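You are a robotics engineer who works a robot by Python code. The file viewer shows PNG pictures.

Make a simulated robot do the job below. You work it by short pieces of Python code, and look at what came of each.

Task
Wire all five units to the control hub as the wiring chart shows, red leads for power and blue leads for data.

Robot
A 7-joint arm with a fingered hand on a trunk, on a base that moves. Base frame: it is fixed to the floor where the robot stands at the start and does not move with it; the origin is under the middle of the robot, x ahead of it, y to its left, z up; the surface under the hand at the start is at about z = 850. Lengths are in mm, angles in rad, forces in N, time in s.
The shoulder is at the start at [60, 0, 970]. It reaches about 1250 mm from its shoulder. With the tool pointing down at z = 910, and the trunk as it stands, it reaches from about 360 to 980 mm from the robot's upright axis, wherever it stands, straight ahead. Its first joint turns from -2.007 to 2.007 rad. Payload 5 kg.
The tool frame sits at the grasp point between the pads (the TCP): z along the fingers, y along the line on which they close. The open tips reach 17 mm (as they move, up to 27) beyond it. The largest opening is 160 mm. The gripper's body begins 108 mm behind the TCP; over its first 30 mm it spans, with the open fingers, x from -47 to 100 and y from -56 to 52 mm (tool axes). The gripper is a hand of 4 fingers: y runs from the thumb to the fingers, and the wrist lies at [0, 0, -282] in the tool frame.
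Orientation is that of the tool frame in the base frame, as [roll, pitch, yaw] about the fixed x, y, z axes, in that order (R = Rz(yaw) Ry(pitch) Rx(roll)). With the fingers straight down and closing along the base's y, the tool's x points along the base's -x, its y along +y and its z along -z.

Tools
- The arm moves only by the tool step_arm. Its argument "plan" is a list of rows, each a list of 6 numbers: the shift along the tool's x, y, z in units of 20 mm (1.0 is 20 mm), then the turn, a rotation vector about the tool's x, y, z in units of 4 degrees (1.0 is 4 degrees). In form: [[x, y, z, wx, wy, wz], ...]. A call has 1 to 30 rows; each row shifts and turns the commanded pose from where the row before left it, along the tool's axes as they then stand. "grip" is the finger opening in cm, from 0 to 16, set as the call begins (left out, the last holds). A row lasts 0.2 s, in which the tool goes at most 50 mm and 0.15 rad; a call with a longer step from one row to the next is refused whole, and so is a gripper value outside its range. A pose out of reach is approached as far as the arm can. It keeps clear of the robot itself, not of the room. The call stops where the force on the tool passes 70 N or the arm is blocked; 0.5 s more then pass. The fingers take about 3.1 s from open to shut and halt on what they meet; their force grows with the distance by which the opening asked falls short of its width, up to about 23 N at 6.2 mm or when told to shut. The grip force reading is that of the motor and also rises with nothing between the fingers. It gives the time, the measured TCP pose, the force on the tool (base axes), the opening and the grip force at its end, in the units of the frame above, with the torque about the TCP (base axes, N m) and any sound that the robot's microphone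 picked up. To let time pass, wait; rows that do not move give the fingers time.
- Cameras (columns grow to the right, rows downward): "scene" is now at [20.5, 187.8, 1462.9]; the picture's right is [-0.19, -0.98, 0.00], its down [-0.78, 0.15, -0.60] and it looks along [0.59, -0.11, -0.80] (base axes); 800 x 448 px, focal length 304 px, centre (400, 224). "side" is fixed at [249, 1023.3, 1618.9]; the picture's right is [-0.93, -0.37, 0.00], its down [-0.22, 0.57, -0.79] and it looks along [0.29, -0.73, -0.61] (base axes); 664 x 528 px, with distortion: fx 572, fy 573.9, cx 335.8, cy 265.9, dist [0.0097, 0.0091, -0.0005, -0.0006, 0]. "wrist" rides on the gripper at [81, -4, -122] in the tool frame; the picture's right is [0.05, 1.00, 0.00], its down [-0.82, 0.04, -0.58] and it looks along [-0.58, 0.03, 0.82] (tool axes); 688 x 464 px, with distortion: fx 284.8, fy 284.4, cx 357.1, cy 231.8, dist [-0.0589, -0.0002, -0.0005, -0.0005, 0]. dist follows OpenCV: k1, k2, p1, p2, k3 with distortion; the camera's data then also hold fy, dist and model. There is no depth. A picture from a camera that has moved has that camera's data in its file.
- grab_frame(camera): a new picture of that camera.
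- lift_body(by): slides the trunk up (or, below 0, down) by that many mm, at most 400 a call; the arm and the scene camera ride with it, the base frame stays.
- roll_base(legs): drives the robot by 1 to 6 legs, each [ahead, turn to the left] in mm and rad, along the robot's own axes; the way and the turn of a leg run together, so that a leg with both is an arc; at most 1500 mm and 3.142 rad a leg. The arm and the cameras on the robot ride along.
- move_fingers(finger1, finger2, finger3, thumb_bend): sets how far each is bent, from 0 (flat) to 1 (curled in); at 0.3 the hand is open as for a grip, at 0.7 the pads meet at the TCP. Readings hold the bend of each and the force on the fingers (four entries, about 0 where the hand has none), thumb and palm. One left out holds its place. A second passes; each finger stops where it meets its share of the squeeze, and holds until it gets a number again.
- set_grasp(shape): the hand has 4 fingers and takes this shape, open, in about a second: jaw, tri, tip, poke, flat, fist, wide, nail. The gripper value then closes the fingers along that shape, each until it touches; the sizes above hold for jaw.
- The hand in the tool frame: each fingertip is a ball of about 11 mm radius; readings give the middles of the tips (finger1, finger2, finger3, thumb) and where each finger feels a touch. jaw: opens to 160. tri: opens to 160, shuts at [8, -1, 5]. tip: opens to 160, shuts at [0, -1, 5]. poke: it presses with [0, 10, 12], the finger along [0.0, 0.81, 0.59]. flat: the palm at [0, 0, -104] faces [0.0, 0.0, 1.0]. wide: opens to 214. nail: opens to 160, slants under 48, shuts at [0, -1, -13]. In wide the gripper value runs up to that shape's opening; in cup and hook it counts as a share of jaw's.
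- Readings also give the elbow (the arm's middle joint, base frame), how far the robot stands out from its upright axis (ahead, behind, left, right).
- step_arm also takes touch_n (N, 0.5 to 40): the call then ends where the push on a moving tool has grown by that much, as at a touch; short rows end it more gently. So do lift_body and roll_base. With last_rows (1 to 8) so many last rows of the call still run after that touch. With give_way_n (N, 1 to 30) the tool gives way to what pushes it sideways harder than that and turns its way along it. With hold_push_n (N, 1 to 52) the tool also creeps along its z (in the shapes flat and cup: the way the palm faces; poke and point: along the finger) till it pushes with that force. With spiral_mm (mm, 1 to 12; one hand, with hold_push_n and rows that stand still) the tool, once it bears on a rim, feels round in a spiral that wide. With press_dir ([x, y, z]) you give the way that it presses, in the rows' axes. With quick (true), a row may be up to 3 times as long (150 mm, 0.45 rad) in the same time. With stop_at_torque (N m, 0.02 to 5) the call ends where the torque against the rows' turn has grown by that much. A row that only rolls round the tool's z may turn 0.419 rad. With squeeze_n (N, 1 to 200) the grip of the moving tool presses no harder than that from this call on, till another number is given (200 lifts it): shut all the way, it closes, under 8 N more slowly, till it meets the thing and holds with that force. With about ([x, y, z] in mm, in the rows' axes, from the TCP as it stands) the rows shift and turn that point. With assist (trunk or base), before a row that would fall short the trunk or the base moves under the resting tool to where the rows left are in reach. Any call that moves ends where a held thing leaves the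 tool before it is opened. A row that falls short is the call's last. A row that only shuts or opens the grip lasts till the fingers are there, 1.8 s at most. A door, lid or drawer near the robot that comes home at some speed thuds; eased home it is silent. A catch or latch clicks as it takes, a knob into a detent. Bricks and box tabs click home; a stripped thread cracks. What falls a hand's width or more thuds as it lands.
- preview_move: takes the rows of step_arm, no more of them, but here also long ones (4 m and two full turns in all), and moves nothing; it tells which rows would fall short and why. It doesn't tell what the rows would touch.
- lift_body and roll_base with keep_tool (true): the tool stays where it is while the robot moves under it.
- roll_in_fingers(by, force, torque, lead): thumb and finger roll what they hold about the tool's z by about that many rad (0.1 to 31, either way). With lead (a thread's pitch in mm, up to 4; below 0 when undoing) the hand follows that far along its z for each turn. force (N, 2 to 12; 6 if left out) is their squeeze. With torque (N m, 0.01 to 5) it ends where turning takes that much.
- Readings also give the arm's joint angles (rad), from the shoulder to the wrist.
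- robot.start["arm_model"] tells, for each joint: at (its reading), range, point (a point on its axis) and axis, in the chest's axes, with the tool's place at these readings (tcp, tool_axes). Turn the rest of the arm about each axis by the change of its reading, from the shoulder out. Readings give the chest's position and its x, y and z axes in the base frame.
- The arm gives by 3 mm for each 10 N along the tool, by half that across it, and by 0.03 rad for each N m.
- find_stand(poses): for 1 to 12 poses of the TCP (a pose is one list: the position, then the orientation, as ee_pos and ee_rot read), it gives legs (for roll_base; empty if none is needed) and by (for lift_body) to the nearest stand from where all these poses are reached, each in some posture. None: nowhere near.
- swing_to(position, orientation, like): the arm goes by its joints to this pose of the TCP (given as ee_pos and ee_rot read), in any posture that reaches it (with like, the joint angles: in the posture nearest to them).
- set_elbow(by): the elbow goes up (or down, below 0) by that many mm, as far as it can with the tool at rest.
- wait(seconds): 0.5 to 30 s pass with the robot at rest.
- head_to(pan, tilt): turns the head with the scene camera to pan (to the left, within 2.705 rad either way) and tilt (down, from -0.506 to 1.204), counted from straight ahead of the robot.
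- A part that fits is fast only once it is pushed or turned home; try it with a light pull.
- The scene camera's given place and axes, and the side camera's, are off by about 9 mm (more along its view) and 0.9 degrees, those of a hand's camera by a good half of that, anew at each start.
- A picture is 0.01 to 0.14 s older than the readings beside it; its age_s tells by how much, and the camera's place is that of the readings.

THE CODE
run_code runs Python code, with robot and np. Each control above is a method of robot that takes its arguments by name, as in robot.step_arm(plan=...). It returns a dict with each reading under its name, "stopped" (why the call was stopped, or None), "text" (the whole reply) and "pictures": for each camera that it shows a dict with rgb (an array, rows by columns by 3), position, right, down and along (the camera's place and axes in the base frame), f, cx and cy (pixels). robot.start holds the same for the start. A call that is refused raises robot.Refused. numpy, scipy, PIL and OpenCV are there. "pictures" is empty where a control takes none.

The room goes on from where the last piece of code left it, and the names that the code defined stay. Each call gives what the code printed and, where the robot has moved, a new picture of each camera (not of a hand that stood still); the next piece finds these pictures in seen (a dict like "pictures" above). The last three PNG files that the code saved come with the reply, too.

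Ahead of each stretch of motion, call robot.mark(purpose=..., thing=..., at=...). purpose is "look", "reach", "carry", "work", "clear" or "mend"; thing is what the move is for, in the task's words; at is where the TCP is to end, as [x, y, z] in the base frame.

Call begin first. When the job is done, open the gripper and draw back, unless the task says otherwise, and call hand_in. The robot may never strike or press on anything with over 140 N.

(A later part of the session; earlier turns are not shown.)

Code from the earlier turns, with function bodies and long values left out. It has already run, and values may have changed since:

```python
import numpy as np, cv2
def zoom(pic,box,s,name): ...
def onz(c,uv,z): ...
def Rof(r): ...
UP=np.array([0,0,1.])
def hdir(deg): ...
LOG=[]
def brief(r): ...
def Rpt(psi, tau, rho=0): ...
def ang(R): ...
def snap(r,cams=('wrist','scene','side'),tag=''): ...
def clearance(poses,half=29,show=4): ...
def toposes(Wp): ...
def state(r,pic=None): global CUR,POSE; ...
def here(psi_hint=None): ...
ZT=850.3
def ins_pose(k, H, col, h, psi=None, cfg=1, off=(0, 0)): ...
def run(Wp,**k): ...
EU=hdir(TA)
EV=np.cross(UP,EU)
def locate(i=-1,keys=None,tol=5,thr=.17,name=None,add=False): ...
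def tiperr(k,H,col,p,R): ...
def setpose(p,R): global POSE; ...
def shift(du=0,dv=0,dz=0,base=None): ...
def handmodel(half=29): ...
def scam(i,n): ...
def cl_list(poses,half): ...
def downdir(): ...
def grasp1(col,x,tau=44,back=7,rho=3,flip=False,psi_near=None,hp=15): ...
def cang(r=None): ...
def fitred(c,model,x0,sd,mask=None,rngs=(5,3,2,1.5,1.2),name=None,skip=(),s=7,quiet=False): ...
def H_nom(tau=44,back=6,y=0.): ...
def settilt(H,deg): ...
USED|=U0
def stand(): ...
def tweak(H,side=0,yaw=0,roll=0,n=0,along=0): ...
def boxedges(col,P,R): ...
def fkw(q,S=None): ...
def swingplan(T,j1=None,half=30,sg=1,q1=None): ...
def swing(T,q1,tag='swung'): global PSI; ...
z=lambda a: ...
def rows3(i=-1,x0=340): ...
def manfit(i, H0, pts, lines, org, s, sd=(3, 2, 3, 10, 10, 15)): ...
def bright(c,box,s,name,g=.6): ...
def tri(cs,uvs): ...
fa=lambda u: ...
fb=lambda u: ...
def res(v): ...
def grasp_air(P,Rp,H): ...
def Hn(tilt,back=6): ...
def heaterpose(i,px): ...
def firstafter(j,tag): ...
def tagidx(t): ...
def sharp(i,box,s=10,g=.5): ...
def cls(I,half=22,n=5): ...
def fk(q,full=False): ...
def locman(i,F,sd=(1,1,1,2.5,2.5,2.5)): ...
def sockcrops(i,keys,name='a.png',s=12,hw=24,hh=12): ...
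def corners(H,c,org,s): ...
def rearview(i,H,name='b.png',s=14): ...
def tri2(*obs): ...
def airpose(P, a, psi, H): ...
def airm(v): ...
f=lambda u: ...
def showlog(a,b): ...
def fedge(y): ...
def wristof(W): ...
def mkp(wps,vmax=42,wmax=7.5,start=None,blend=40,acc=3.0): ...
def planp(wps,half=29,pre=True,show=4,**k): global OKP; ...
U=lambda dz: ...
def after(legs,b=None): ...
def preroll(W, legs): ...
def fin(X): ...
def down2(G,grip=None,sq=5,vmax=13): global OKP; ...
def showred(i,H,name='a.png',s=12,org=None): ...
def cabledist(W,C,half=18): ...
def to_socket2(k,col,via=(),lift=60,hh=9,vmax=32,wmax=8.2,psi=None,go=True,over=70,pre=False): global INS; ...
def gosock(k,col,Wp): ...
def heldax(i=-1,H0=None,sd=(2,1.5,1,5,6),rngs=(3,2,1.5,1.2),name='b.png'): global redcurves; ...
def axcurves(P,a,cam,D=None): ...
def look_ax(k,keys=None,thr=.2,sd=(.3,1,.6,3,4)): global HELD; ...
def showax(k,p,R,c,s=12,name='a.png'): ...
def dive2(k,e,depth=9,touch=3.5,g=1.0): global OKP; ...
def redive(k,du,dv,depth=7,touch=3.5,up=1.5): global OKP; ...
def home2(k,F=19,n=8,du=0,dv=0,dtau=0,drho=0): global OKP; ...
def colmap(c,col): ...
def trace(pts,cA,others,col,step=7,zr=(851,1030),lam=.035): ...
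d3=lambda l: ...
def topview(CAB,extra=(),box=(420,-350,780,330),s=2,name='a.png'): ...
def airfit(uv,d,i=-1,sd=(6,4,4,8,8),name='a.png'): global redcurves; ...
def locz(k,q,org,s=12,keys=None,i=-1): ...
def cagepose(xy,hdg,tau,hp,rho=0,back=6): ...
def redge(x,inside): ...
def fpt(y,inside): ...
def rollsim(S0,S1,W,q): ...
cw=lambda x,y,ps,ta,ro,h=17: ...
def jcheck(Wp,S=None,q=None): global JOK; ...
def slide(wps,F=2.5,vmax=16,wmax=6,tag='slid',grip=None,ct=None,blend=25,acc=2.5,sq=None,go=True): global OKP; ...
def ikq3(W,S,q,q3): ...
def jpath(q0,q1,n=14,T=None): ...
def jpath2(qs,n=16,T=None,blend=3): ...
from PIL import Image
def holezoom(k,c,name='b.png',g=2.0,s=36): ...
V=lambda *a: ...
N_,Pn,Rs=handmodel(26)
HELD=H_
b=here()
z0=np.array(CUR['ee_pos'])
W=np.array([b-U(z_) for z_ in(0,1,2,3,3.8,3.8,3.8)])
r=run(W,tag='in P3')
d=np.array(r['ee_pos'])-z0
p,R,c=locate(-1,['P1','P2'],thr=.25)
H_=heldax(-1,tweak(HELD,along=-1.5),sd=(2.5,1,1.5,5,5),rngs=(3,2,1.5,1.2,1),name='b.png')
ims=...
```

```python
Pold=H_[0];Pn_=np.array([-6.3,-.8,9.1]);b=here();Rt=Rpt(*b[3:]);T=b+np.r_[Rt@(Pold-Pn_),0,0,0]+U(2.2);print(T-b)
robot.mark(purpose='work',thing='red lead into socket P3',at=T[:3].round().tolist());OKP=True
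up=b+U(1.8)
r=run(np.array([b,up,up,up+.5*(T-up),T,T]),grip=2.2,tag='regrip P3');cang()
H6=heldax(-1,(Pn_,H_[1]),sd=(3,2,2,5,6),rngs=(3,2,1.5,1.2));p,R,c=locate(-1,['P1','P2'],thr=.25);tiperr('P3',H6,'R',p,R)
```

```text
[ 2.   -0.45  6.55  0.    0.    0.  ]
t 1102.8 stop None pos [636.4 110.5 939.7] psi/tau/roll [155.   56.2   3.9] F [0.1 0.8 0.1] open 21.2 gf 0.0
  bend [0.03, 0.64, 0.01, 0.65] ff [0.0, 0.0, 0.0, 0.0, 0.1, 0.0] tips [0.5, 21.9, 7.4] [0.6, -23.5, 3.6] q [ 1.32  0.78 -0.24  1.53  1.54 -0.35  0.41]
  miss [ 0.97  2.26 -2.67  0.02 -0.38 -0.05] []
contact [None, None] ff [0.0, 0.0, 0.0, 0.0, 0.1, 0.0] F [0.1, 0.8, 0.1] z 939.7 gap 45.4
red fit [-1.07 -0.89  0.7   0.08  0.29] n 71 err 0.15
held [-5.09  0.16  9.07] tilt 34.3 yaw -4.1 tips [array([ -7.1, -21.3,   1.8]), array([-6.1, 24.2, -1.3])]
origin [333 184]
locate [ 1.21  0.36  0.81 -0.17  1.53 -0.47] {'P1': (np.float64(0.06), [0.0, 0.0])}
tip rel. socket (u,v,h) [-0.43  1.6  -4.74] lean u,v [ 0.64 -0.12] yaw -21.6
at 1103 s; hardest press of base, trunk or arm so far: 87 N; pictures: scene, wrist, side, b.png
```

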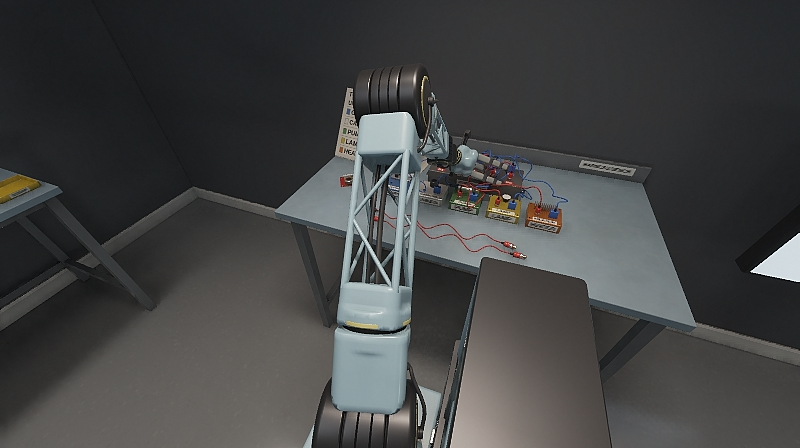

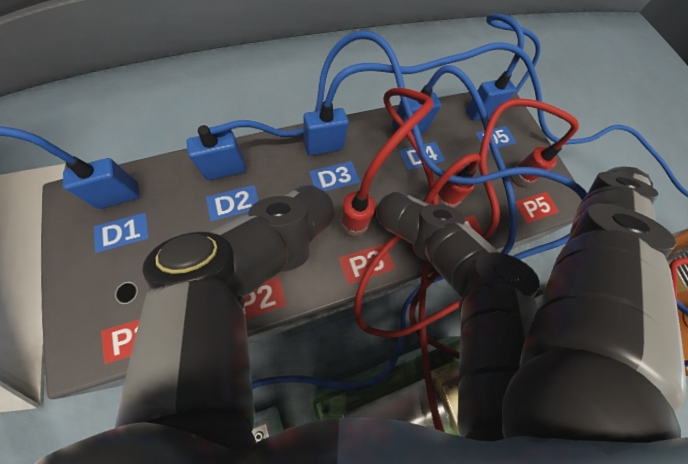

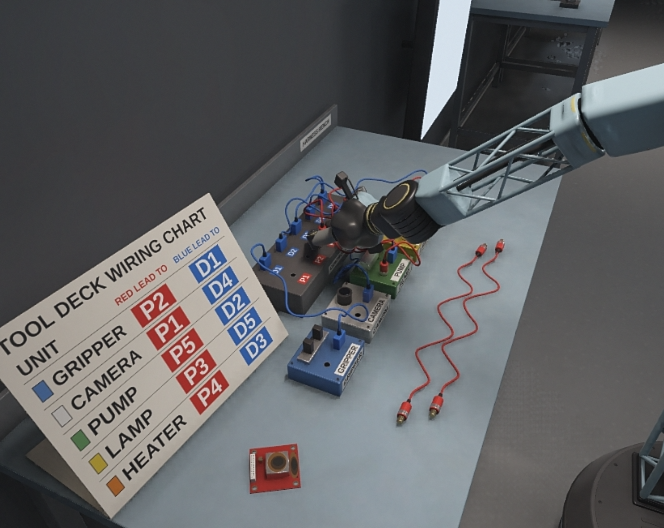

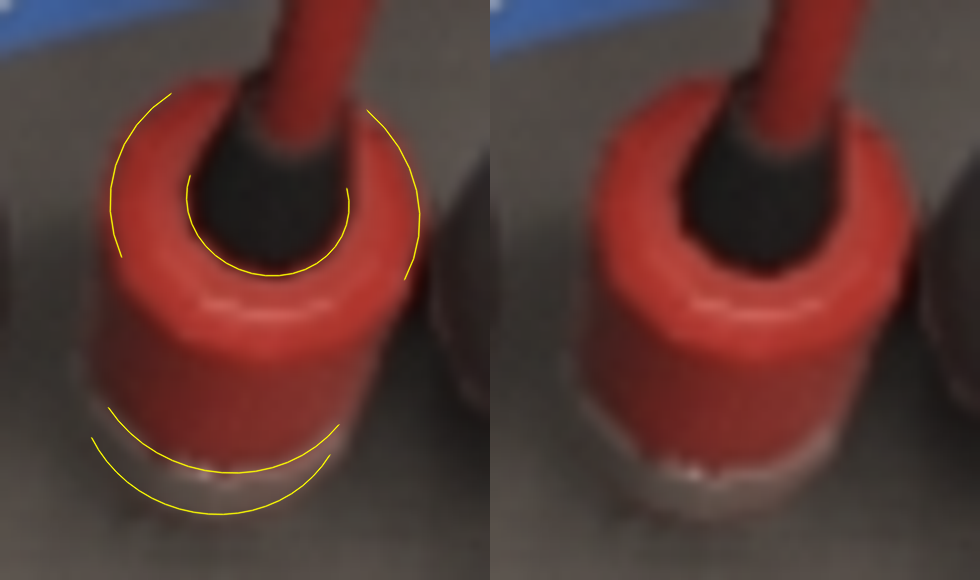

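```python
b=here();OKP=True;dy=Rpt(*b[3:])@np.array([0,.9,0])
r=run(np.array([b+np.r_[dy*min(1,z_),0,0,0]+U(z_) for z_ in(0,.7,1.2,1.3,1.35,1.4,1.45)]),pics=False,grip=0,squeeze_n=200,quiet=True);brief(r);cang()
r=state(robot.move_fingers(finger1=0,finger3=0));cang()
snap(r,cams=('wrist',),tag='firm');HELD=heldax(-1,tweak(H6,along=1.4,side=-.9),sd=(2,2,2,5,6),rngs=(3,2,1.5,1.2));p,R,c=locate(-1,['P1','P2'],thr=.25);tiperr('P3',HELD,'R',p,R)
if min(r['finger forces'][1],r['finger forces'][4])>15:
    e=home2('P3',F=19,n=8);H4=heldax(-1,HELD,rngs=(2,1.5,1.2));p,R,c=locate(-1,['P1','P2'],thr=.25);tiperr('P3',H4,'R',p,R);print(CUR['finger forces'],CUR['touch'],CUR['joint angles'])
```

```text
t 1104.4 stop None pos [635.7 108.6 942. ] psi/tau/roll [155.   56.2   3.9] F [ 0.21 -0.37  0.01] open 9.9 gf 23.1
  bend [0.16, 0.68, 0.19, 0.67] ff [0.1, 21.8, 0.0, 0.1, 21.2, 0.0] tips [0.4, 14.3, 6.6] [0.4, -18.2, 3.4] q [ 1.32  0.78 -0.24  1.53  1.54 -0.34  0.41]
contact [([1.0, -6.7, 0.7], 10.3), ([1.1, 9.3, 2.7], 17.4)] ff [0.1, 21.8, 0.0, 0.1, 21.2, 0.0] F [0.2, -1.0, 1.2] z 942.0 gap 32.5
contact [([0.1, -6.9, -0.2], 1.9), ([0.8, 8.9, 3.2], 20.3)] ff [0.0, 21.9, 0.0, 0.0, 21.1, 0.0] F [-0.4, -0.5, -0.1] z 942.0 gap 32.5
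red fit [ 1.16  0.6   1.22 -3.84 -3.1 ] n 69 err 0.22
held [-6.26 -1.03 11.83] tilt 37.4 yaw -0.2 tips [array([ -8.5, -15.3,  -0.1]), array([-10.3,  17.2,  -2.6])]
origin [331 185]
locate [ 1.45  0.81  0.82 -0.51  1.68 -0.81] {'P1': (np.float64(0.06), [0.0, 0.0])}
tip rel. socket (u,v,h) [ 1.68 -2.19 -5.63] lean u,v [ 2.1  -4.88] yaw -21.6
None [0.0, -1.3, 19.5] sank 7.2 []
contact [([0.3, -6.9, 1.5], 12.5), ([0.7, 9.2, 2.9], 18.0)] ff [0.0, 24.8, 0.0, 0.0, 23.4, 0.1] F [0.0, -1.3, 19.5] z 934.8 gap 33.5
locate [ 0.61  0.25  0.46 -0.13  0.87 -0.31] {'P1': (np.float64(0.06), [0.0, 0.0])}
tip rel. socket (u,v,h) [  2.29  -2.21 -12.53] lean u,v [ 2.7  -4.84] yaw -21.7
red fit [-0.3  -0.26  0.19 -0.06  0.59] n 69 err 0.24
held [-5.96 -0.76 11.74] tilt 36.8 yaw -0.2 tips [array([ -8.4, -16. ,  -1.4]), array([-10. ,  17.5,  -2.9])]
origin [331 184]
locate [ 0.61  0.25  0.46 -0.13  0.87 -0.31] {'P1': (np.float64(0.06), [0.0, 0.0])}
tip rel. socket (u,v,h) [  2.04  -2.41 -12.23] lean u,v [ 2.13 -4.69] yaw -21.7
[0.0, 24.8, 0.0, 0.0, 23.4, 0.1] [None, [0.2, 8.4, 7.1], None, [1.1, -9.0, 6.3]] [1.311, 0.792, -0.25, 1.532, 1.484, -0.342, 0.485]
at 1107 s; hardest press of base, trunk or arm so far: 87 N; pictures: scene, wrist, side, a.png, b.png
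```

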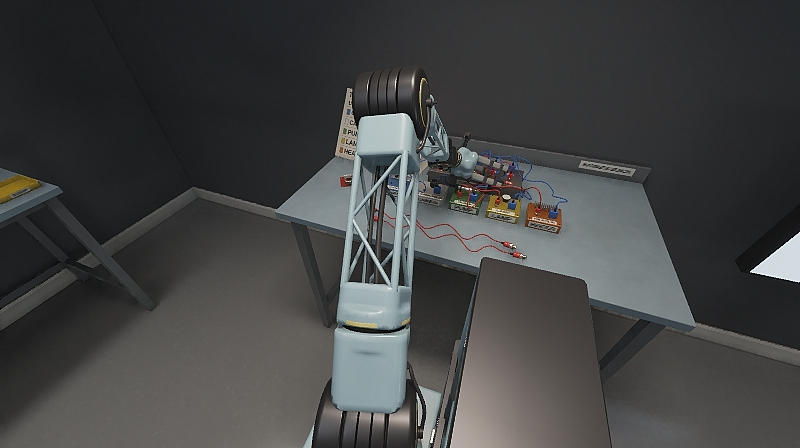

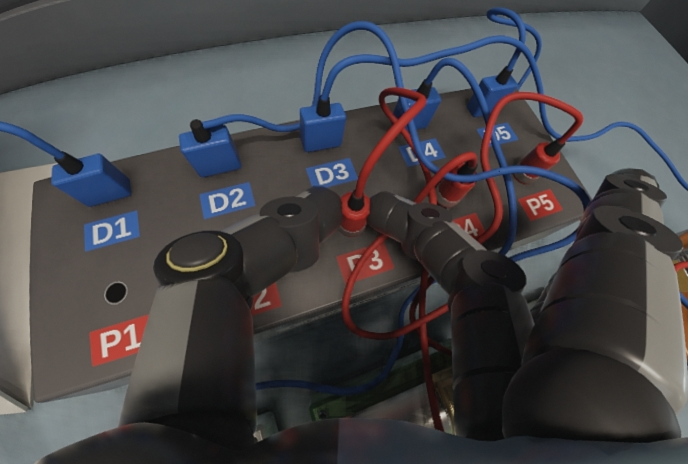

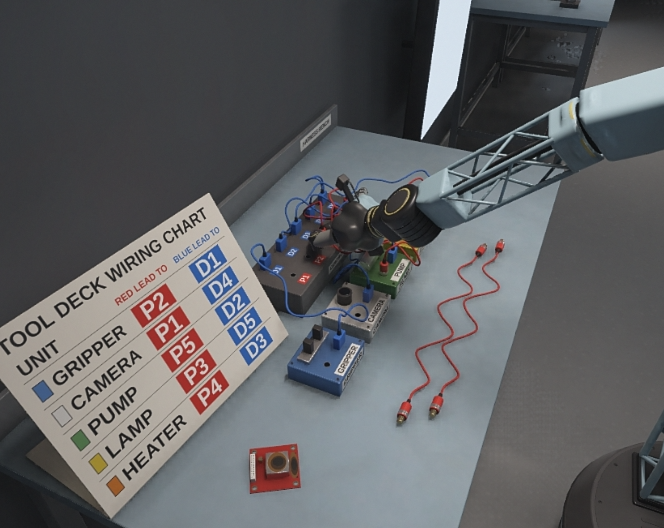

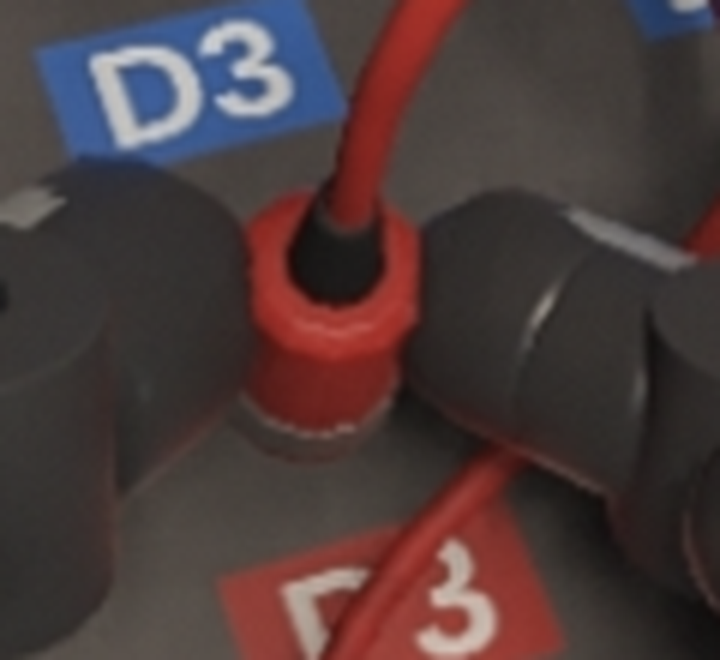

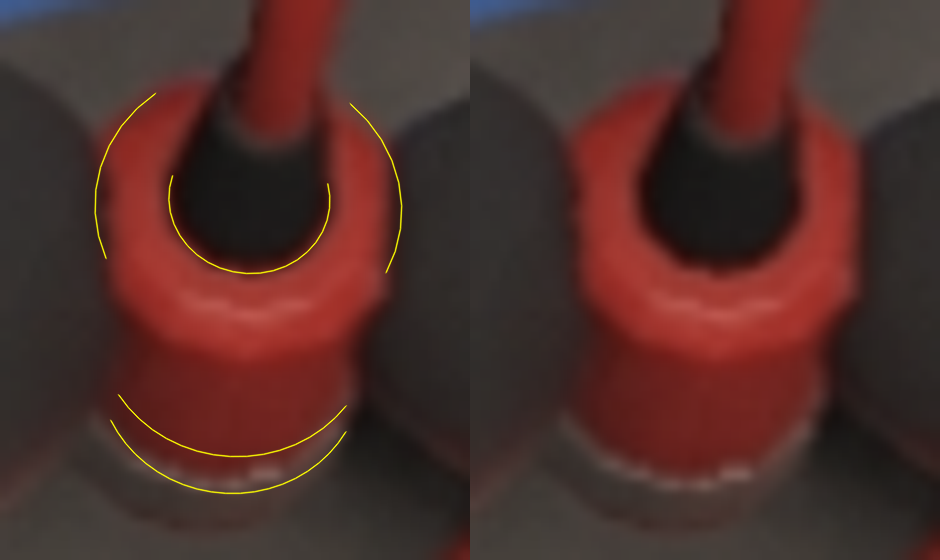

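```python
b=here();d=hdir(-25);T=b+np.r_[-42*d+85*UP,0,-3,0]
F=CUR['force'][2];up=max(0,.42*(F-3));OKP=True
robot.mark(purpose='clear',thing='red lead',at=T[:3].round().tolist())
r=run(np.array([b,shift(0,0,up*.6,b),shift(0,0,up,b)]),pics=False,quiet=True);print('unloaded',r['force'])
bd=r['bend'];r=state(robot.move_fingers(finger2=bd[1]-.04,thumb_bend=bd[3]-.04));print('open',r['fingertips'][1],r['fingertips'][3],r['finger forces'],r['force'])
USED.add('P3');b=here()
Wp=planp([b+np.r_[-20*d+20*UP,0,0,0],T],26,vmax=14,acc=2,blend=8);jcheck(Wp)
r=run(Wp,tag='clear P3');zoom(LOG[-1]['side'],(250,130,450,290),6,'a.png');zoom(LOG[-1]['wrist'],(0,0,688,464),2,'b.png')
for i,d_ in enumerate(LOG):
    if d_['tag'].startswith(('home','edge')): print(i,d_['tag'],np.round(ang(Rof(d_['r']))),np.round(d_['r']['joint angles'],2),d_['r']['robot x, y, heading'])
```

```text
unloaded [-1.6, -0.7, 5.9]
open [-0.2, 23.1, 5.8] [-0.1, -27.3, 3.7] [0.1, 0.0, 0.0, 0.1, 0.0, 0.1] [0.0, 0.1, 0.4]
clear: hub/nail 1.1@0, plug P3/f2 2.3@1, hub/thumb 3.4@0, plug P3/thumb 6.6@0
9 rows; every row is in reach
q1 1.29..1.36 q2 0.62..0.80 q3 -0.25..-0.14 q4max 1.59 q5 1.50..1.82 |q6|min 0.34 q7 0.08..0.46 err 0.000 chest -0.12 end [ 1.36  0.62 -0.14  1.59  1.82 -0.41  0.08] 
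t 1111.6 stop None pos [ 598.8  124.3 1020.4] psi/tau/roll [154.9  53.7   3.6] F [ 0.3 -0.5  0. ] open 142.5 gf 0.2
  bend [0.0, 0.64, 0.0, 0.63] ff [0.0, 0.0, 0.0, 0.1, 0.0, 0.0] tips [-0.2, 23.1, 5.8] [-0.1, -27.3, 3.7] q [ 1.36  0.62 -0.13  1.58  1.82 -0.42  0.07]
  miss [ 1.17  0.76  0.95 -0.16 -0.19 -0.33] []
71 home D5 [  3. -47.   3.] [ 0.39  0.31  0.39  1.67  0.02  0.37 -1.67] [-193.3, 1.3, -0.005]
72 home D5 b [  3. -47.   3.] [ 0.39  0.31  0.39  1.67  0.02  0.37 -1.67] [-193.3, 1.3, -0.005]
84 home hD [ -0. -52.   2.] [-0.   -0.06 -0.42  2.19  1.17  0.37 -2.97] [-193.3, 1.3, -0.003]
97 home cD [170.  46.   1.] [-0.58  0.08 -0.04  1.98 -0.91  0.64  2.91] [-193.3, 1.3, -0.005]
112 home D4 [175.  49.   3.] [-0.45  0.3  -0.43  1.67 -0.13  0.35  1.83] [-193.3, 1.3, -0.005]
114 home D4 [175.  50.   2.] [-0.46  0.31 -0.44  1.69 -0.13  0.31  1.84] [-193.3, 1.3, -0.005]
125 home D3 [ -2. -52.   2.] [-0.38  0.13 -0.16  2.2  -2.02  0.18  0.66] [-43.0, 0.1, -0.009]
141 edge [175.  44. -26.] [1.64 0.89 1.04 1.58 0.15 0.71 0.79] [-43.0, 0.1, -0.009]
147 home lP [100. -48.   0.] [1.06 0.36 0.83 2.04 0.51 1.27 2.49] [-43.0, 0.1, -0.009]
179 home pD [174.  50.   1.] [ 1.3   0.17 -0.2   2.17  0.48 -0.07  1.15] [-220.3, 70.9, 1.465]
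180 home pD [174.  49.   1.] [ 1.28  0.18 -0.22  2.17  0.49 -0.06  1.14] [-220.3, 70.9, 1.465]
218 home D3 [ -3. -48.   2.] [ 1.5   0.36 -0.02  1.81  0.09  0.14 -1.62] [-136.8, 73.6, 1.472]
219 home D3 [ -3. -48.   2.] [ 1.5   0.37 -0.01  1.82  0.09  0.11 -1.62] [-136.8, 73.5, 1.472]
235 home D2 [ -2. -52.   3.] [ 1.28  0.36 -0.16  1.86 -0.42  0.01 -1.02] [-139.7, 72.1, 1.464]
236 home D2 [ -2. -48.   3.] [ 1.44  0.37  0.04  1.81 -0.41  0.13 -1.08] [-139.7, 72.1, 1.464]
237 home D2 [ -2. -48.   3.] [ 1.43  0.38  0.03  1.81 -0.41  0.13 -1.07] [-139.7, 72.1, 1.464]
251 home gD [ -2. -59.   2.] [ 1.13  0.49 -0.56  2.4  -0.38 -0.79 -1.11] [-166.0, 365.3, 1.469]
263 home D1 [175.  50.   2.] [ 1.32  0.64 -0.16  1.76  0.39 -0.12  1.3 ] [-184.5, 181.4, 1.47]
276 home hP [154.  54.   1.] [ 1.57  0.44  0.28  2.3   0.92 -0.71  1.05] [-208.1, -139.4, 1.439]
282 edge [-94. -42.  25.] [ 1.54  0.45 -0.04  2.35  1.45 -0.72 -1.41] [-330.1, 78.1, 1.515]
288 home pP [154.  52.   4.] [ 1.22  0.62 -0.13  1.9   1.33 -0.5   0.71] [-330.1, 78.1, 1.515]
303 home P5 [153.  48.   3.] [ 1.68  0.8  -0.18  1.4   2.28 -0.29 -0.4 ] [-325.7, 72.7, 1.73]
304 home P5 [153.  48.   2.] [ 1.69  0.8  -0.18  1.4   2.28 -0.29 -0.4 ] [-325.7, 72.8, 1.73]
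321 edge [-97. -42.  26.] [ 1.06  0.49 -0.39  2.34 -1.33  0.67  1.68] [-328.0, -272.7, 1.564]
332 home P4 [150.  54.   4.] [ 1.34  0.84 -0.43  1.47  1.91 -0.19  0.12] [-318.6, 157.8, 1.555]
335 home P4 [150.  55.   4.] [ 1.31  0.84 -0.49  1.49  1.87 -0.15  0.18] [-318.6, 157.8, 1.555]
342 edge [-94. -42.  26.] [ 1.47  0.45 -0.17  2.37  1.44 -0.67 -1.37] [-324.9, -71.1, 1.552]
360 home P3 [155.  57.   4.] [ 1.31  0.79 -0.25  1.53  1.48 -0.34  0.48] [-323.5, 98.6, 1.553]
at 1112 s; hardest press of base, trunk or arm so far: 87 N; pictures: scene, wrist, side, a.png, b.png
```

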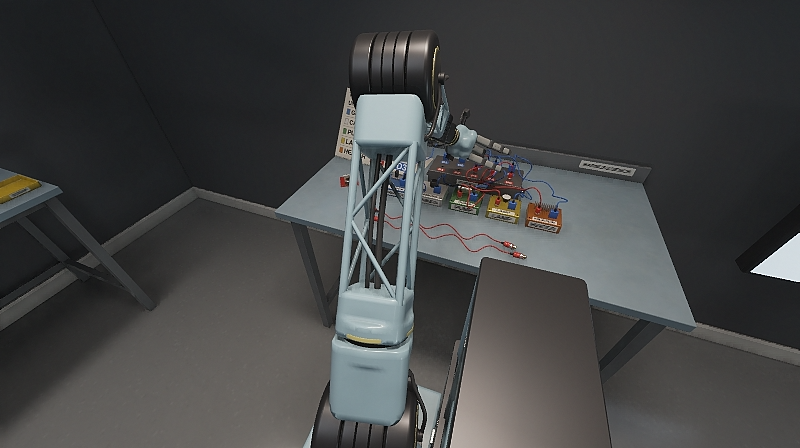

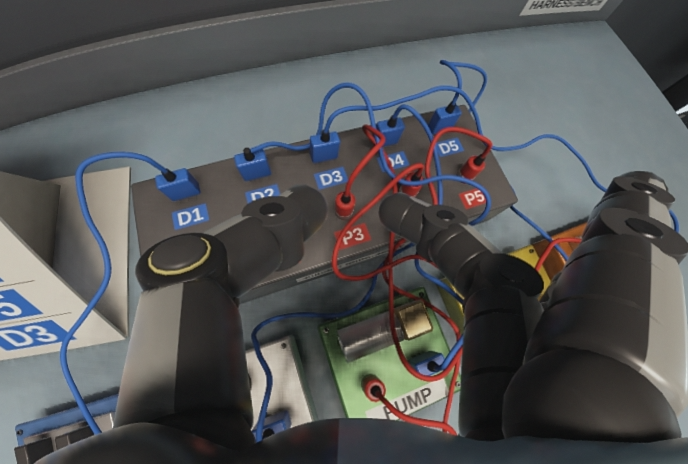

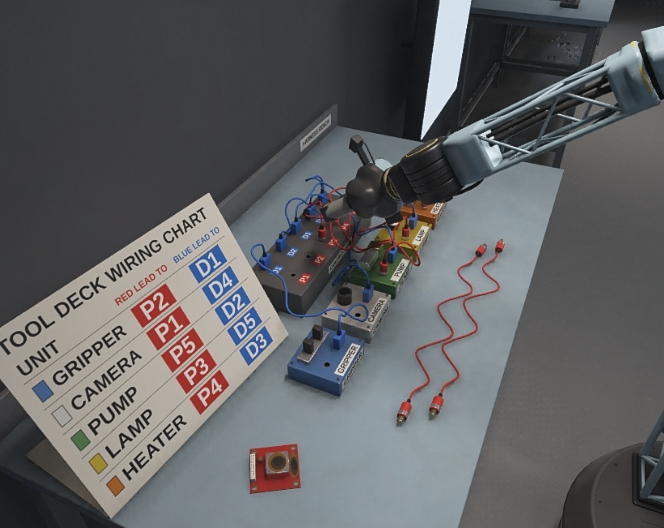

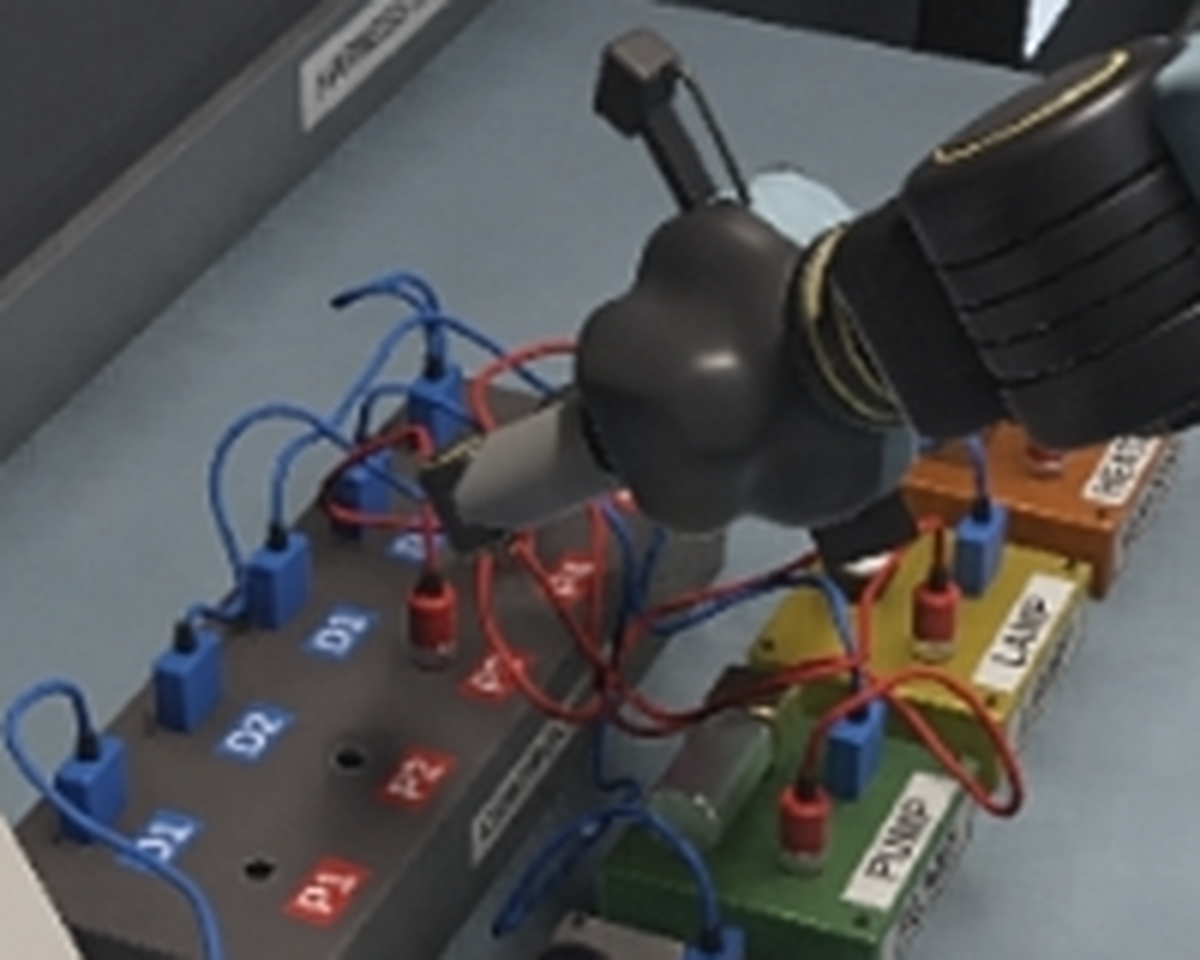

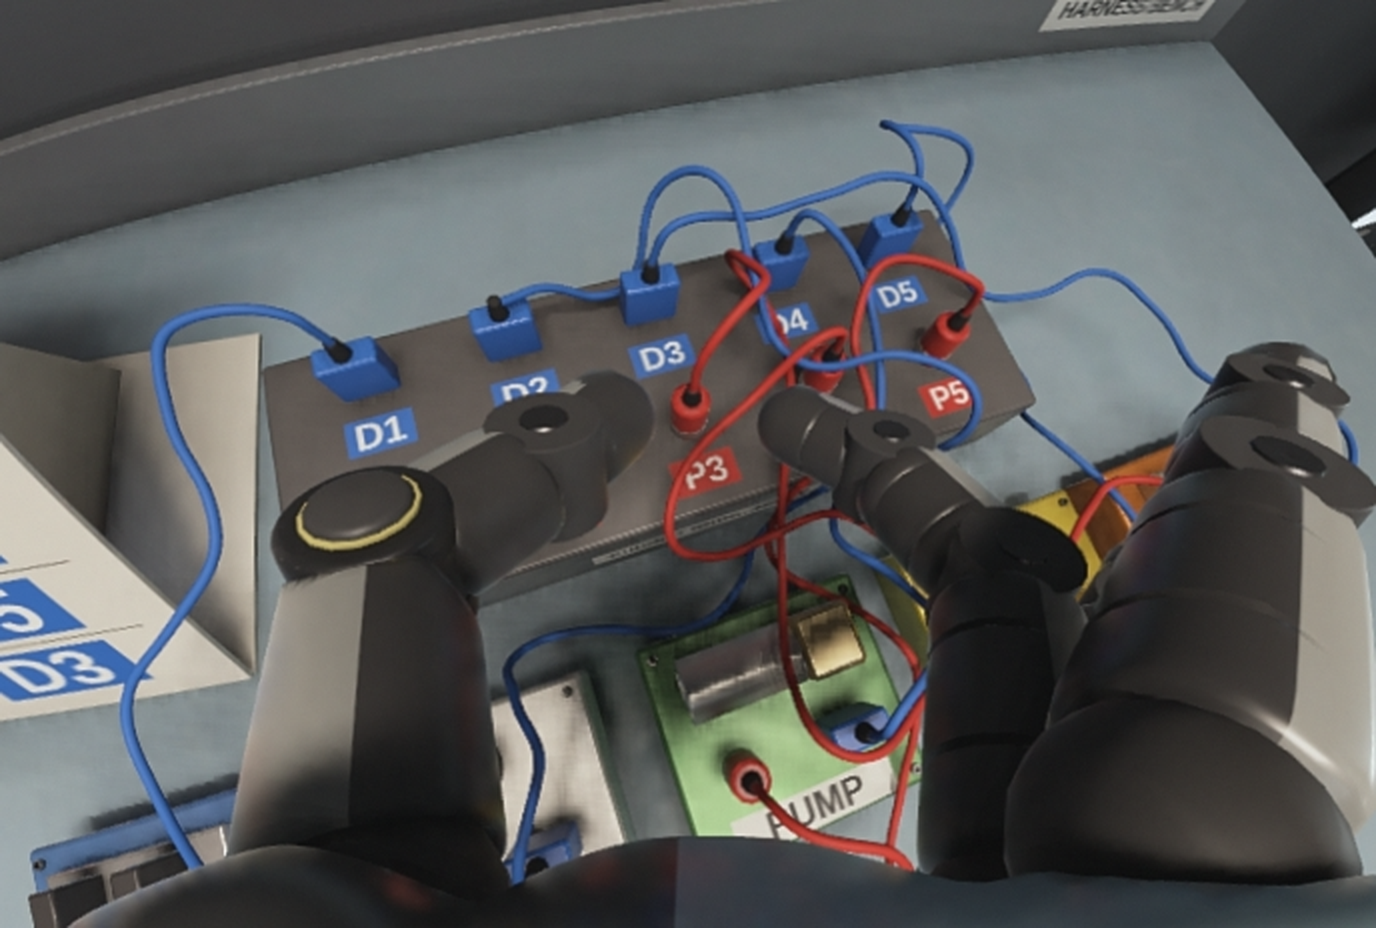

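```python
cs=scam(-1,'side');fr=lambda x0,nm:fitred(cs,lambda x:(np.r_[x[:2],ZT+7.9],hdir(x[2])),x0,[20,20,30],name=nm,skip=('ringside',),rngs=(4,3,2,1.5),s=10)
xa2=fr([312,406,87],'a.png');xa1=fr([359,429,87],'b.png');print(onz(cs,(499,246),ZT+8),onz(cs,(482,249),ZT+8))
S=stand();HBn=tweak(H_nom(40,6,-1),yaw=0)
for k in('gP','cP'):
    for ps in(-30,-15,0,15,30,45,60):
        I=ins_pose(k,HBn,'R',9,psi=ps);print(k,ps,I[3:].round(),[(round(float(a),1),b_,c_) for a,b_,c_ in cl_list(toposes([I-U(19.3)]),17)[:4]])
```

```text
red fit [316.62 400.85  86.41] n 121 err 0.21
red fit [362.46 431.72  87.22] n 121 err 0.19
[287.51 -81.28 858.3 ] [321.14 -56.24 858.3 ]
gP -30 [-30. -50.   0.] [(5.2, 'unit g', 'nail'), (5.8, 'feat g', 'f2'), (9.6, 'plug gD', 'thumb'), (34.2, 'table', 'f1')]
gP -15 [-375.  -50.    0.] [(4.4, 'plug gD', 'thumb'), (5.2, 'unit g', 'nail'), (10.1, 'feat g', 'f2'), (34.2, 'table', 'f1')]
gP 0 [-360.  -50.    0.] [(-2.2, 'plug gD', 'thumb'), (5.2, 'unit g', 'nail'), (8.4, 'feat g', 'nail'), (34.2, 'table', 'f1')]
gP 15 [-345.  -50.    0.] [(-6.4, 'plug gD', 'thumb'), (4.0, 'feat g', 'nail'), (5.2, 'unit g', 'nail'), (34.2, 'table', 'f1')]
gP 30 [-330.  -50.    0.] [(-6.6, 'plug gD', 'thumb'), (1.1, 'feat g', 'nail'), (5.2, 'unit g', 'nail'), (34.2, 'table', 'f1')]
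gP 45 [-315.  -50.    0.] [(-4.3, 'plug gD', 'thumb'), (-0.2, 'feat g', 'nail'), (5.2, 'unit g', 'nail'), (34.2, 'table', 'f1')]
gP 60 [-300.  -50.    0.] [(-6.4, 'feat g', 'thumb'), (1.4, 'plug gD', 'thumb'), (5.2, 'unit g', 'nail'), (22.9, 'unit c', 'cam')]
cP -30 [-30. -50.   0.] [(-12.1, 'feat g', 'f1'), (-2.4, 'unit g', 'f1'), (1.4, 'plug gD', 'f1'), (5.2, 'unit c', 'nail')]
cP -15 [-375.  -50.    0.] [(-2.4, 'unit g', 'f1'), (4.3, 'plug cD', 'thumb'), (5.2, 'unit c', 'nail'), (12.7, 'lens', 'nail')]
cP 0 [-360.  -50.    0.] [(-2.3, 'plug cD', 'thumb'), (-1.3, 'unit g', 'f1'), (5.2, 'unit c', 'nail'), (8.1, 'lens', 'nail')]
cP 15 [-345.  -50.    0.] [(-6.4, 'plug cD', 'thumb'), (5.2, 'unit c', 'nail'), (6.3, 'lens', 'nail'), (24.7, 'unit g', 'f1')]
cP 30 [-330.  -50.    0.] [(-6.6, 'plug cD', 'thumb'), (4.5, 'lens', 'thumb'), (5.2, 'unit c', 'nail'), (34.2, 'table', 'f1')]
cP 45 [-315.  -50.    0.] [(-4.3, 'plug cD', 'thumb'), (-0.1, 'lens', 'thumb'), (5.2, 'unit c', 'nail'), (34.2, 'table', 'f1')]
cP 60 [-300.  -50.    0.] [(-4.3, 'lens', 'thumb'), (1.4, 'plug cD', 'thumb'), (5.2, 'unit c', 'nail'), (22.9, 'unit p', 'cam')]
at 1112 s; hardest press of base, trunk or arm so far: 87 N; pictures: a.png, b.png
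```

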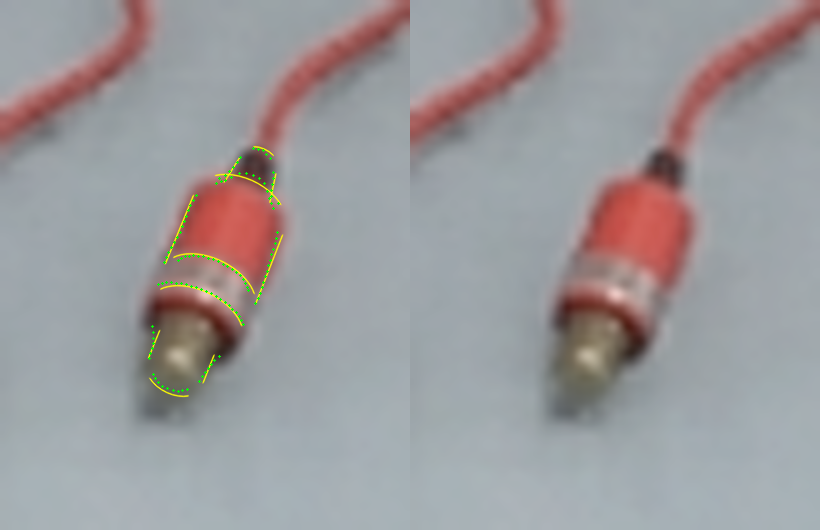

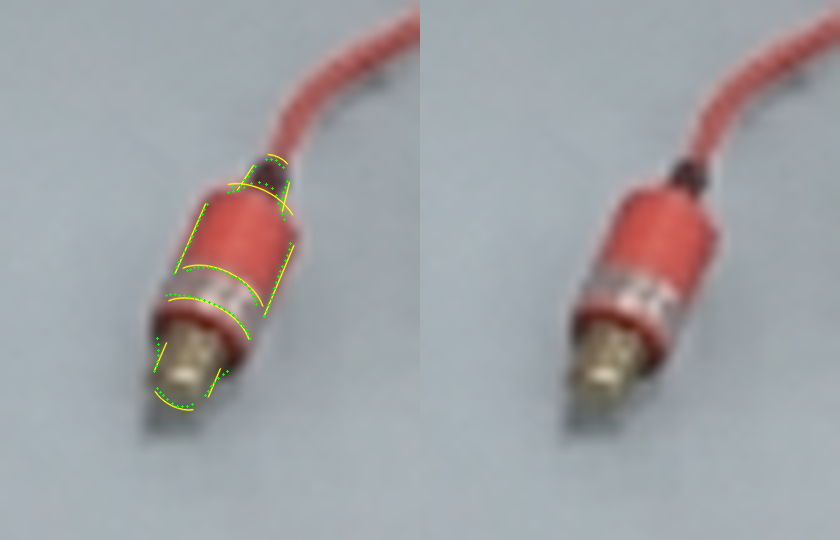

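```python
U0=set(USED);HAn=tweak(H_nom(-36,6,-1),yaw=-3)
def cl4(k,H,ps,n=4,half=19):
    I=ins_pose(k,H,'R',9,psi=ps);return [(round(float(a),1),b_,c_) for a,b_,c_ in cl_list(toposes([I-U(19.3)]),half) if not(c_=='nail' and b_ in('hub','unit g','unit c'))][:n]
USED|={'gP'}
for ps in(-10,0,10,20,30): print('B P2',ps,cl4('P2',HBn,ps))
USED|={'P2','cP'}
for ps in(-10,0,10,20,30): print('B P1',ps,cl4('P1',HBn,ps))
for ps in(-40,-30,-20,-10): print('A P1',ps,cl4('P1',HAn,ps))
USED.clear();USED|=U0
for ps in(-40,-30,-20,-10,0): print('A gP',ps,cl4('gP',HAn,ps))
USED|={'gP'}
for ps in(-70,-55,-40,-25): print('A cP',ps,cl4('cP',HAn,ps))
for ps in(-120,-100,-80,-60,-22,-18,80,100,120): print('B cP',ps,cl4('cP',HBn,ps))
USED.clear();USED|=U0;print(USED)
```

```text
B P2 -10 [(3.4, 'hub', 'f1'), (13.9, 'plug cD', 'cam'), (18.1, 'plug P3', 'thumb'), (23.6, 'chart', 'f3')]
B P2 0 [(-0.1, 'hub', 'f1'), (11.3, 'plug P3', 'thumb'), (14.3, 'plug pP', 'cam'), (24.9, 'chart', 'f3')]
B P2 10 [(5.7, 'plug P3', 'thumb'), (14.6, 'plug pP', 'cam'), (22.4, 'feat p', 'cam'), (23.9, 'lens', 'f1')]
B P2 20 [(3.2, 'plug P3', 'thumb'), (12.9, 'lens', 'f1'), (13.9, 'plug pP', 'cam'), (16.5, 'feat p', 'cam')]
B P2 30 [(1.1, 'lens', 'f1'), (2.9, 'plug P3', 'thumb'), (15.3, 'feat p', 'cam'), (16.8, 'plug pD', 'cam')]
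B P1 -10 [(-1.7, 'chart', 'f3'), (13.9, 'plug cP', 'cam'), (15.0, 'plug cD', 'cam'), (18.0, 'plug P2', 'thumb')]
B P1 0 [(11.2, 'plug P2', 'thumb'), (13.9, 'plug cD', 'cam'), (17.2, 'chart', 'f3'), (20.0, 'plug cP', 'cam')]
B P1 10 [(5.6, 'plug P2', 'thumb'), (13.9, 'plug cD', 'cam'), (18.6, 'feat g', 'f1'), (31.8, 'unit g', 'f1')]
B P1 20 [(3.1, 'plug P2', 'thumb'), (6.7, 'feat g', 'f1'), (18.4, 'plug cD', 'cam'), (21.2, 'feat p', 'cam')]
B P1 30 [(2.8, 'plug P2', 'thumb'), (4.5, 'feat g', 'f1'), (15.3, 'feat p', 'cam'), (21.5, 'unit g', 'f1')]
A P1 -40 [(3.6, 'chart', 'thumb'), (4.6, 'feat p', 'f3'), (25.7, 'unit p', 'f3'), (27.0, 'lens', 'f3')]
A P1 -30 [(5.8, 'feat p', 'f3'), (14.2, 'chart', 'thumb'), (25.9, 'unit p', 'f3'), (27.0, 'plug P2', 'f2')]
A P1 -20 [(17.7, 'feat p', 'f3'), (19.1, 'chart', 'thumb'), (21.5, 'plug P2', 'f2'), (30.1, 'plug P3', 'f1')]
A P1 -10 [(2.3, 'hub', 'f3'), (15.5, 'plug P2', 'f2'), (22.0, 'plug P3', 'f1'), (27.8, 'chart', 'thumb')]
A gP -40 [(-0.8, 'feat g', 'nail'), (11.0, 'plug gD', 'f2'), (38.4, 'table', 'f3'), (59.3, 'unit c', 'f3')]
A gP -30 [(1.1, 'feat g', 'nail'), (8.2, 'plug gD', 'f2'), (38.4, 'table', 'f3'), (40.3, 'unit c', 'f3')]
A gP -20 [(4.4, 'plug gD', 'f2'), (5.3, 'feat g', 'nail'), (22.4, 'unit c', 'f3'), (38.4, 'table', 'f3')]
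A gP -10 [(0.2, 'plug gD', 'f2'), (5.7, 'unit c', 'f3'), (10.0, 'feat g', 'nail'), (38.4, 'table', 'f3')]
A gP 0 [(-5.3, 'plug gD', 'f2'), (1.8, 'unit c', 'f3'), (12.1, 'feat g', 'f2'), (38.4, 'plug cD', 'f3')]
A cP -70 [(5.0, 'feat g', 'thumb'), (8.7, 'lens', 'nail'), (18.7, 'plug gP', 'body'), (19.7, 'plug cD', 'f2')]
A cP -55 [(3.3, 'feat g', 'thumb'), (6.8, 'plug gD', 'thumb'), (14.8, 'lens', 'nail'), (15.0, 'plug cD', 'f2')]
A cP -40 [(2.6, 'plug gD', 'thumb'), (10.9, 'plug cD', 'f2'), (13.9, 'feat g', 'thumb'), (18.8, 'unit g', 'thumb')]
A cP -25 [(5.9, 'plug gD', 'thumb'), (6.5, 'plug cD', 'f2'), (18.3, 'unit g', 'thumb'), (19.6, 'lens', 'f2')]
B cP -120 [(-26.3, 'hub', 'f1'), (-7.9, 'feat g', 'cam'), (-3.6, 'lens', 'f2'), (18.5, 'unit g', 'cam')]
B cP -100 [(-12.9, 'hub', 'f1'), (-4.6, 'feat g', 'cam'), (4.1, 'plug gP', 'cam'), (4.2, 'lens', 'f2')]
B cP -80 [(-0.9, 'feat g', 'f1'), (9.7, 'lens', 'f2'), (10.3, 'chart', 'f1'), (10.3, 'plug gP', 'cam')]
B cP -60 [(-12.2, 'feat g', 'f1'), (7.1, 'plug gD', 'f1'), (8.1, 'unit g', 'f1'), (12.5, 'plug cD', 'nail')]
B cP -22 [(-10.6, 'plug gP', 'f1'), (-2.4, 'unit g', 'f1'), (5.6, 'feat g', 'f1'), (5.6, 'plug cD', 'thumb')]
B cP -18 [(-12.7, 'plug gP', 'f1'), (-2.4, 'unit g', 'f1'), (4.2, 'plug cD', 'thumb'), (11.8, 'plug gD', 'f1')]
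B cP 80 [(-6.5, 'lens', 'thumb'), (4.0, 'plug pP', 'cam'), (6.7, 'plug pD', 'cam'), (14.1, 'plug cD', 'thumb')]
B cP 100 [(-4.9, 'feat p', 'cam'), (-3.2, 'lens', 'thumb'), (10.2, 'plug pP', 'cam'), (16.4, 'plug cD', 'f2')]
B cP 120 [(2.1, 'lens', 'thumb'), (2.5, 'hub', 'cam'), (2.9, 'plug cD', 'f2'), (13.6, 'feat p', 'cam')]
{'D3', 'lD', 'pP', 'P4', 'gD', 'D2', 'hP', 'pD', 'hD', 'P5', 'cD', 'D5', 'D1', 'lP', 'P3', 'D4'}
at 1112 s; hardest press of base, trunk or arm so far: 87 N; pictures: none, as the robot has not moved
```

```python
def capdist(W,x,half=20):
    N,Pn_,Rs_=handmodel(half);X=W[:3]+Pn_@Rpt(*W[3:]).T;s=np.linspace(-14,14,8)[:,None];C=np.r_[x[:2],ZT+7.9]+s*hdir(x[2])
    D=np.linalg.norm(X[:,None]-C,axis=2).min(1)-Rs_-8;i=D.argmin();return round(D[i],1),N[i]
S=stand()
for tau in(42,34):
    G=grasp1('R',xa2,tau=tau,flip=False,hp=16.5,back=6.5,psi_near=-93);print(G.round(1),[(round(float(a),1),b_,c_) for a,b_,c_ in cl_list(toposes([G]),20)[:4]],capdist(G,xa1))
G=grasp1('R',xa2,tau=38,flip=False,hp=16.5,back=6.5,psi_near=-93)
qh,e_=ikq3(G+U(150),S,[1.45,.4,0,1.8,1.0,.9,-1.3],.05);print(qh.round(2),e_)
q0=np.array(CUR['joint angles']);ps=[fkw(q0+(qh-q0)*f,S) for f in np.linspace(0,1,11)];m=clearance(ps,26,4)
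for p_,R_ in ps:
    X=p_+Pn@R_.T;i=(X[:,2]-Rs).argmin();print(p_.round(),ang(R_).round(),'low',N_[i],X[i].round())
Q=jcheck(mkp([G],start=G+U(150)),S,qh)
E_=fpt(415,11);G2=grasp1('R',[E_[0],E_[1],87],tau=42,flip=False,hp=16.5,back=6.5,psi_near=-93);G3=G2+[-7,0,-6,0,0,23]
Q=jcheck(mkp([G2,G3,G3+U(12),G3+[70,0,60,0,0,-10]],start=G),S,Q[-1])
for L in(230,270,310):
    S2=S+[0,L,0,0];I=ins_pose('gP',HBn,'R',9,psi=-22);I[3]=-22
    print(L,end=' ');jcheck(mkp([I+[-60,40,130,0,0,0],I+U(70),I-U(19)],start=G3+[70,L,60,0,0,-10]),S2,Q[-1])
```

```text
[316.7 391.  870.6 -94.6  42.    3. ] [(-0.1, 'table', 'nail'), (20.2, 'unit g', 'f3'), (42.0, 'unit c', 'f3'), (53.1, 'plug gD', 'f3')] (np.float64(17.4), 'f2')
[316.8 391.5 871.  -94.6  34.    3. ] [(-0.3, 'table', 'nail'), (20.4, 'unit g', 'f3'), (41.8, 'unit c', 'f3'), (52.0, 'plug gD', 'f3')] (np.float64(17.4), 'f2')
[ 1.49  0.38  0.05  1.85  0.83  0.92 -0.36] 6.155683408694244e-05
clear: plug P3/nail 70.3@0, plug P3/thumb 73.3@0, plug P3/f2 77.9@0, chart/nail 81.3@3
[ 597.  123. 1020.] [155.  54.   4.] low f3 [ 519.   23. 1011.]
[ 604.  157. 1028.] [166.  54.   5.] low nail [ 621.  182. 1008.]
[ 603.  194. 1033.] [177.  54.   6.] low nail [ 615.  222. 1013.]
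[ 593.  232. 1037.] [-172.   53.    8.] low nail [ 599.  261. 1015.]
[ 575.  269. 1038.] [-161.   52.    9.] low nail [ 575.  298. 1016.]
[ 548.  304. 1037.] [-150.   50.   10.] low nail [ 542.  331. 1014.]
[ 513.  334. 1035.] [-138.   48.   10.] low nail [ 501.  360. 1011.]
[ 471.  360. 1031.] [-127.   45.    9.] low nail [ 454.  381. 1008.]
[ 424.  378. 1027.] [-116.   42.    8.] low nail [ 402.  396. 1004.]
[ 372.  389. 1023.] [-105.   40.    6.] low nail [ 346.  401. 1001.]
[ 317.  391. 1021.] [-95.  38.   3.] low nail [ 288.  399. 1000.]
q1 1.49..1.54 q2 0.38..0.58 q3 0.05..0.11 q4max 1.93 q5 0.83..0.98 |q6|min 0.72 q7 -0.63..-0.36 err 0.000 chest -0.02 end [ 1.54  0.58  0.11  1.93  0.98  0.72 -0.63] 
q1 1.54..1.75 q2 0.45..0.58 q3 0.11..0.38 q4max 2.30 q5 0.98..1.79 |q6|min 0.50 q7 -1.68..-0.63 err 0.000 chest 0.08 end [ 1.71  0.46  0.32  2.07  1.2   0.58 -0.96] 
230 q1 1.09..1.71 q2 0.33..0.63 q3 -0.39..0.32 q4max 2.07 q5 -1.90..1.20 |q6|min 0.24 q7 -0.96..0.85 err 0.000 chest 0.06 end [ 1.12  0.63 -0.35  1.88 -1.9   0.27  0.85] 
270 q1 1.09..1.71 q2 0.32..0.62 q3 -0.46..0.32 q4max 2.07 q5 -2.06..1.20 |q6|min 0.17 q7 -0.96..0.96 err 0.000 chest 0.06 end [ 1.2   0.62 -0.33  1.9  -2.06  0.25  0.96] 
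310 q1 1.09..1.71 q2 0.32..0.60 q3 -0.55..0.32 q4max 2.07 q5 -2.16..1.20 |q6|min 0.09 q7 -0.96..0.98 err 0.000 chest 0.06 end [ 1.34  0.6  -0.22  1.9  -2.16  0.27  0.98]
at 1112 s; hardest press of base, trunk or arm so far: 87 N; pictures: none, as the robot has not moved
```

```python
p,R,c=locate(-1,[],thr=.25)
zoom(LOG[-1]['side'],(240,230,400,380),7,'a.png');zoom(LOG[350]['scene'],(380,140,470,220),12,'b.png');print(LOG[350]['tag'])
```

```text
locate [0. 0. 0. 0. 0. 0.] {}
near P3
at 1112 s; hardest press of base, trunk or arm so far: 87 N; pictures: a.png, b.png
```

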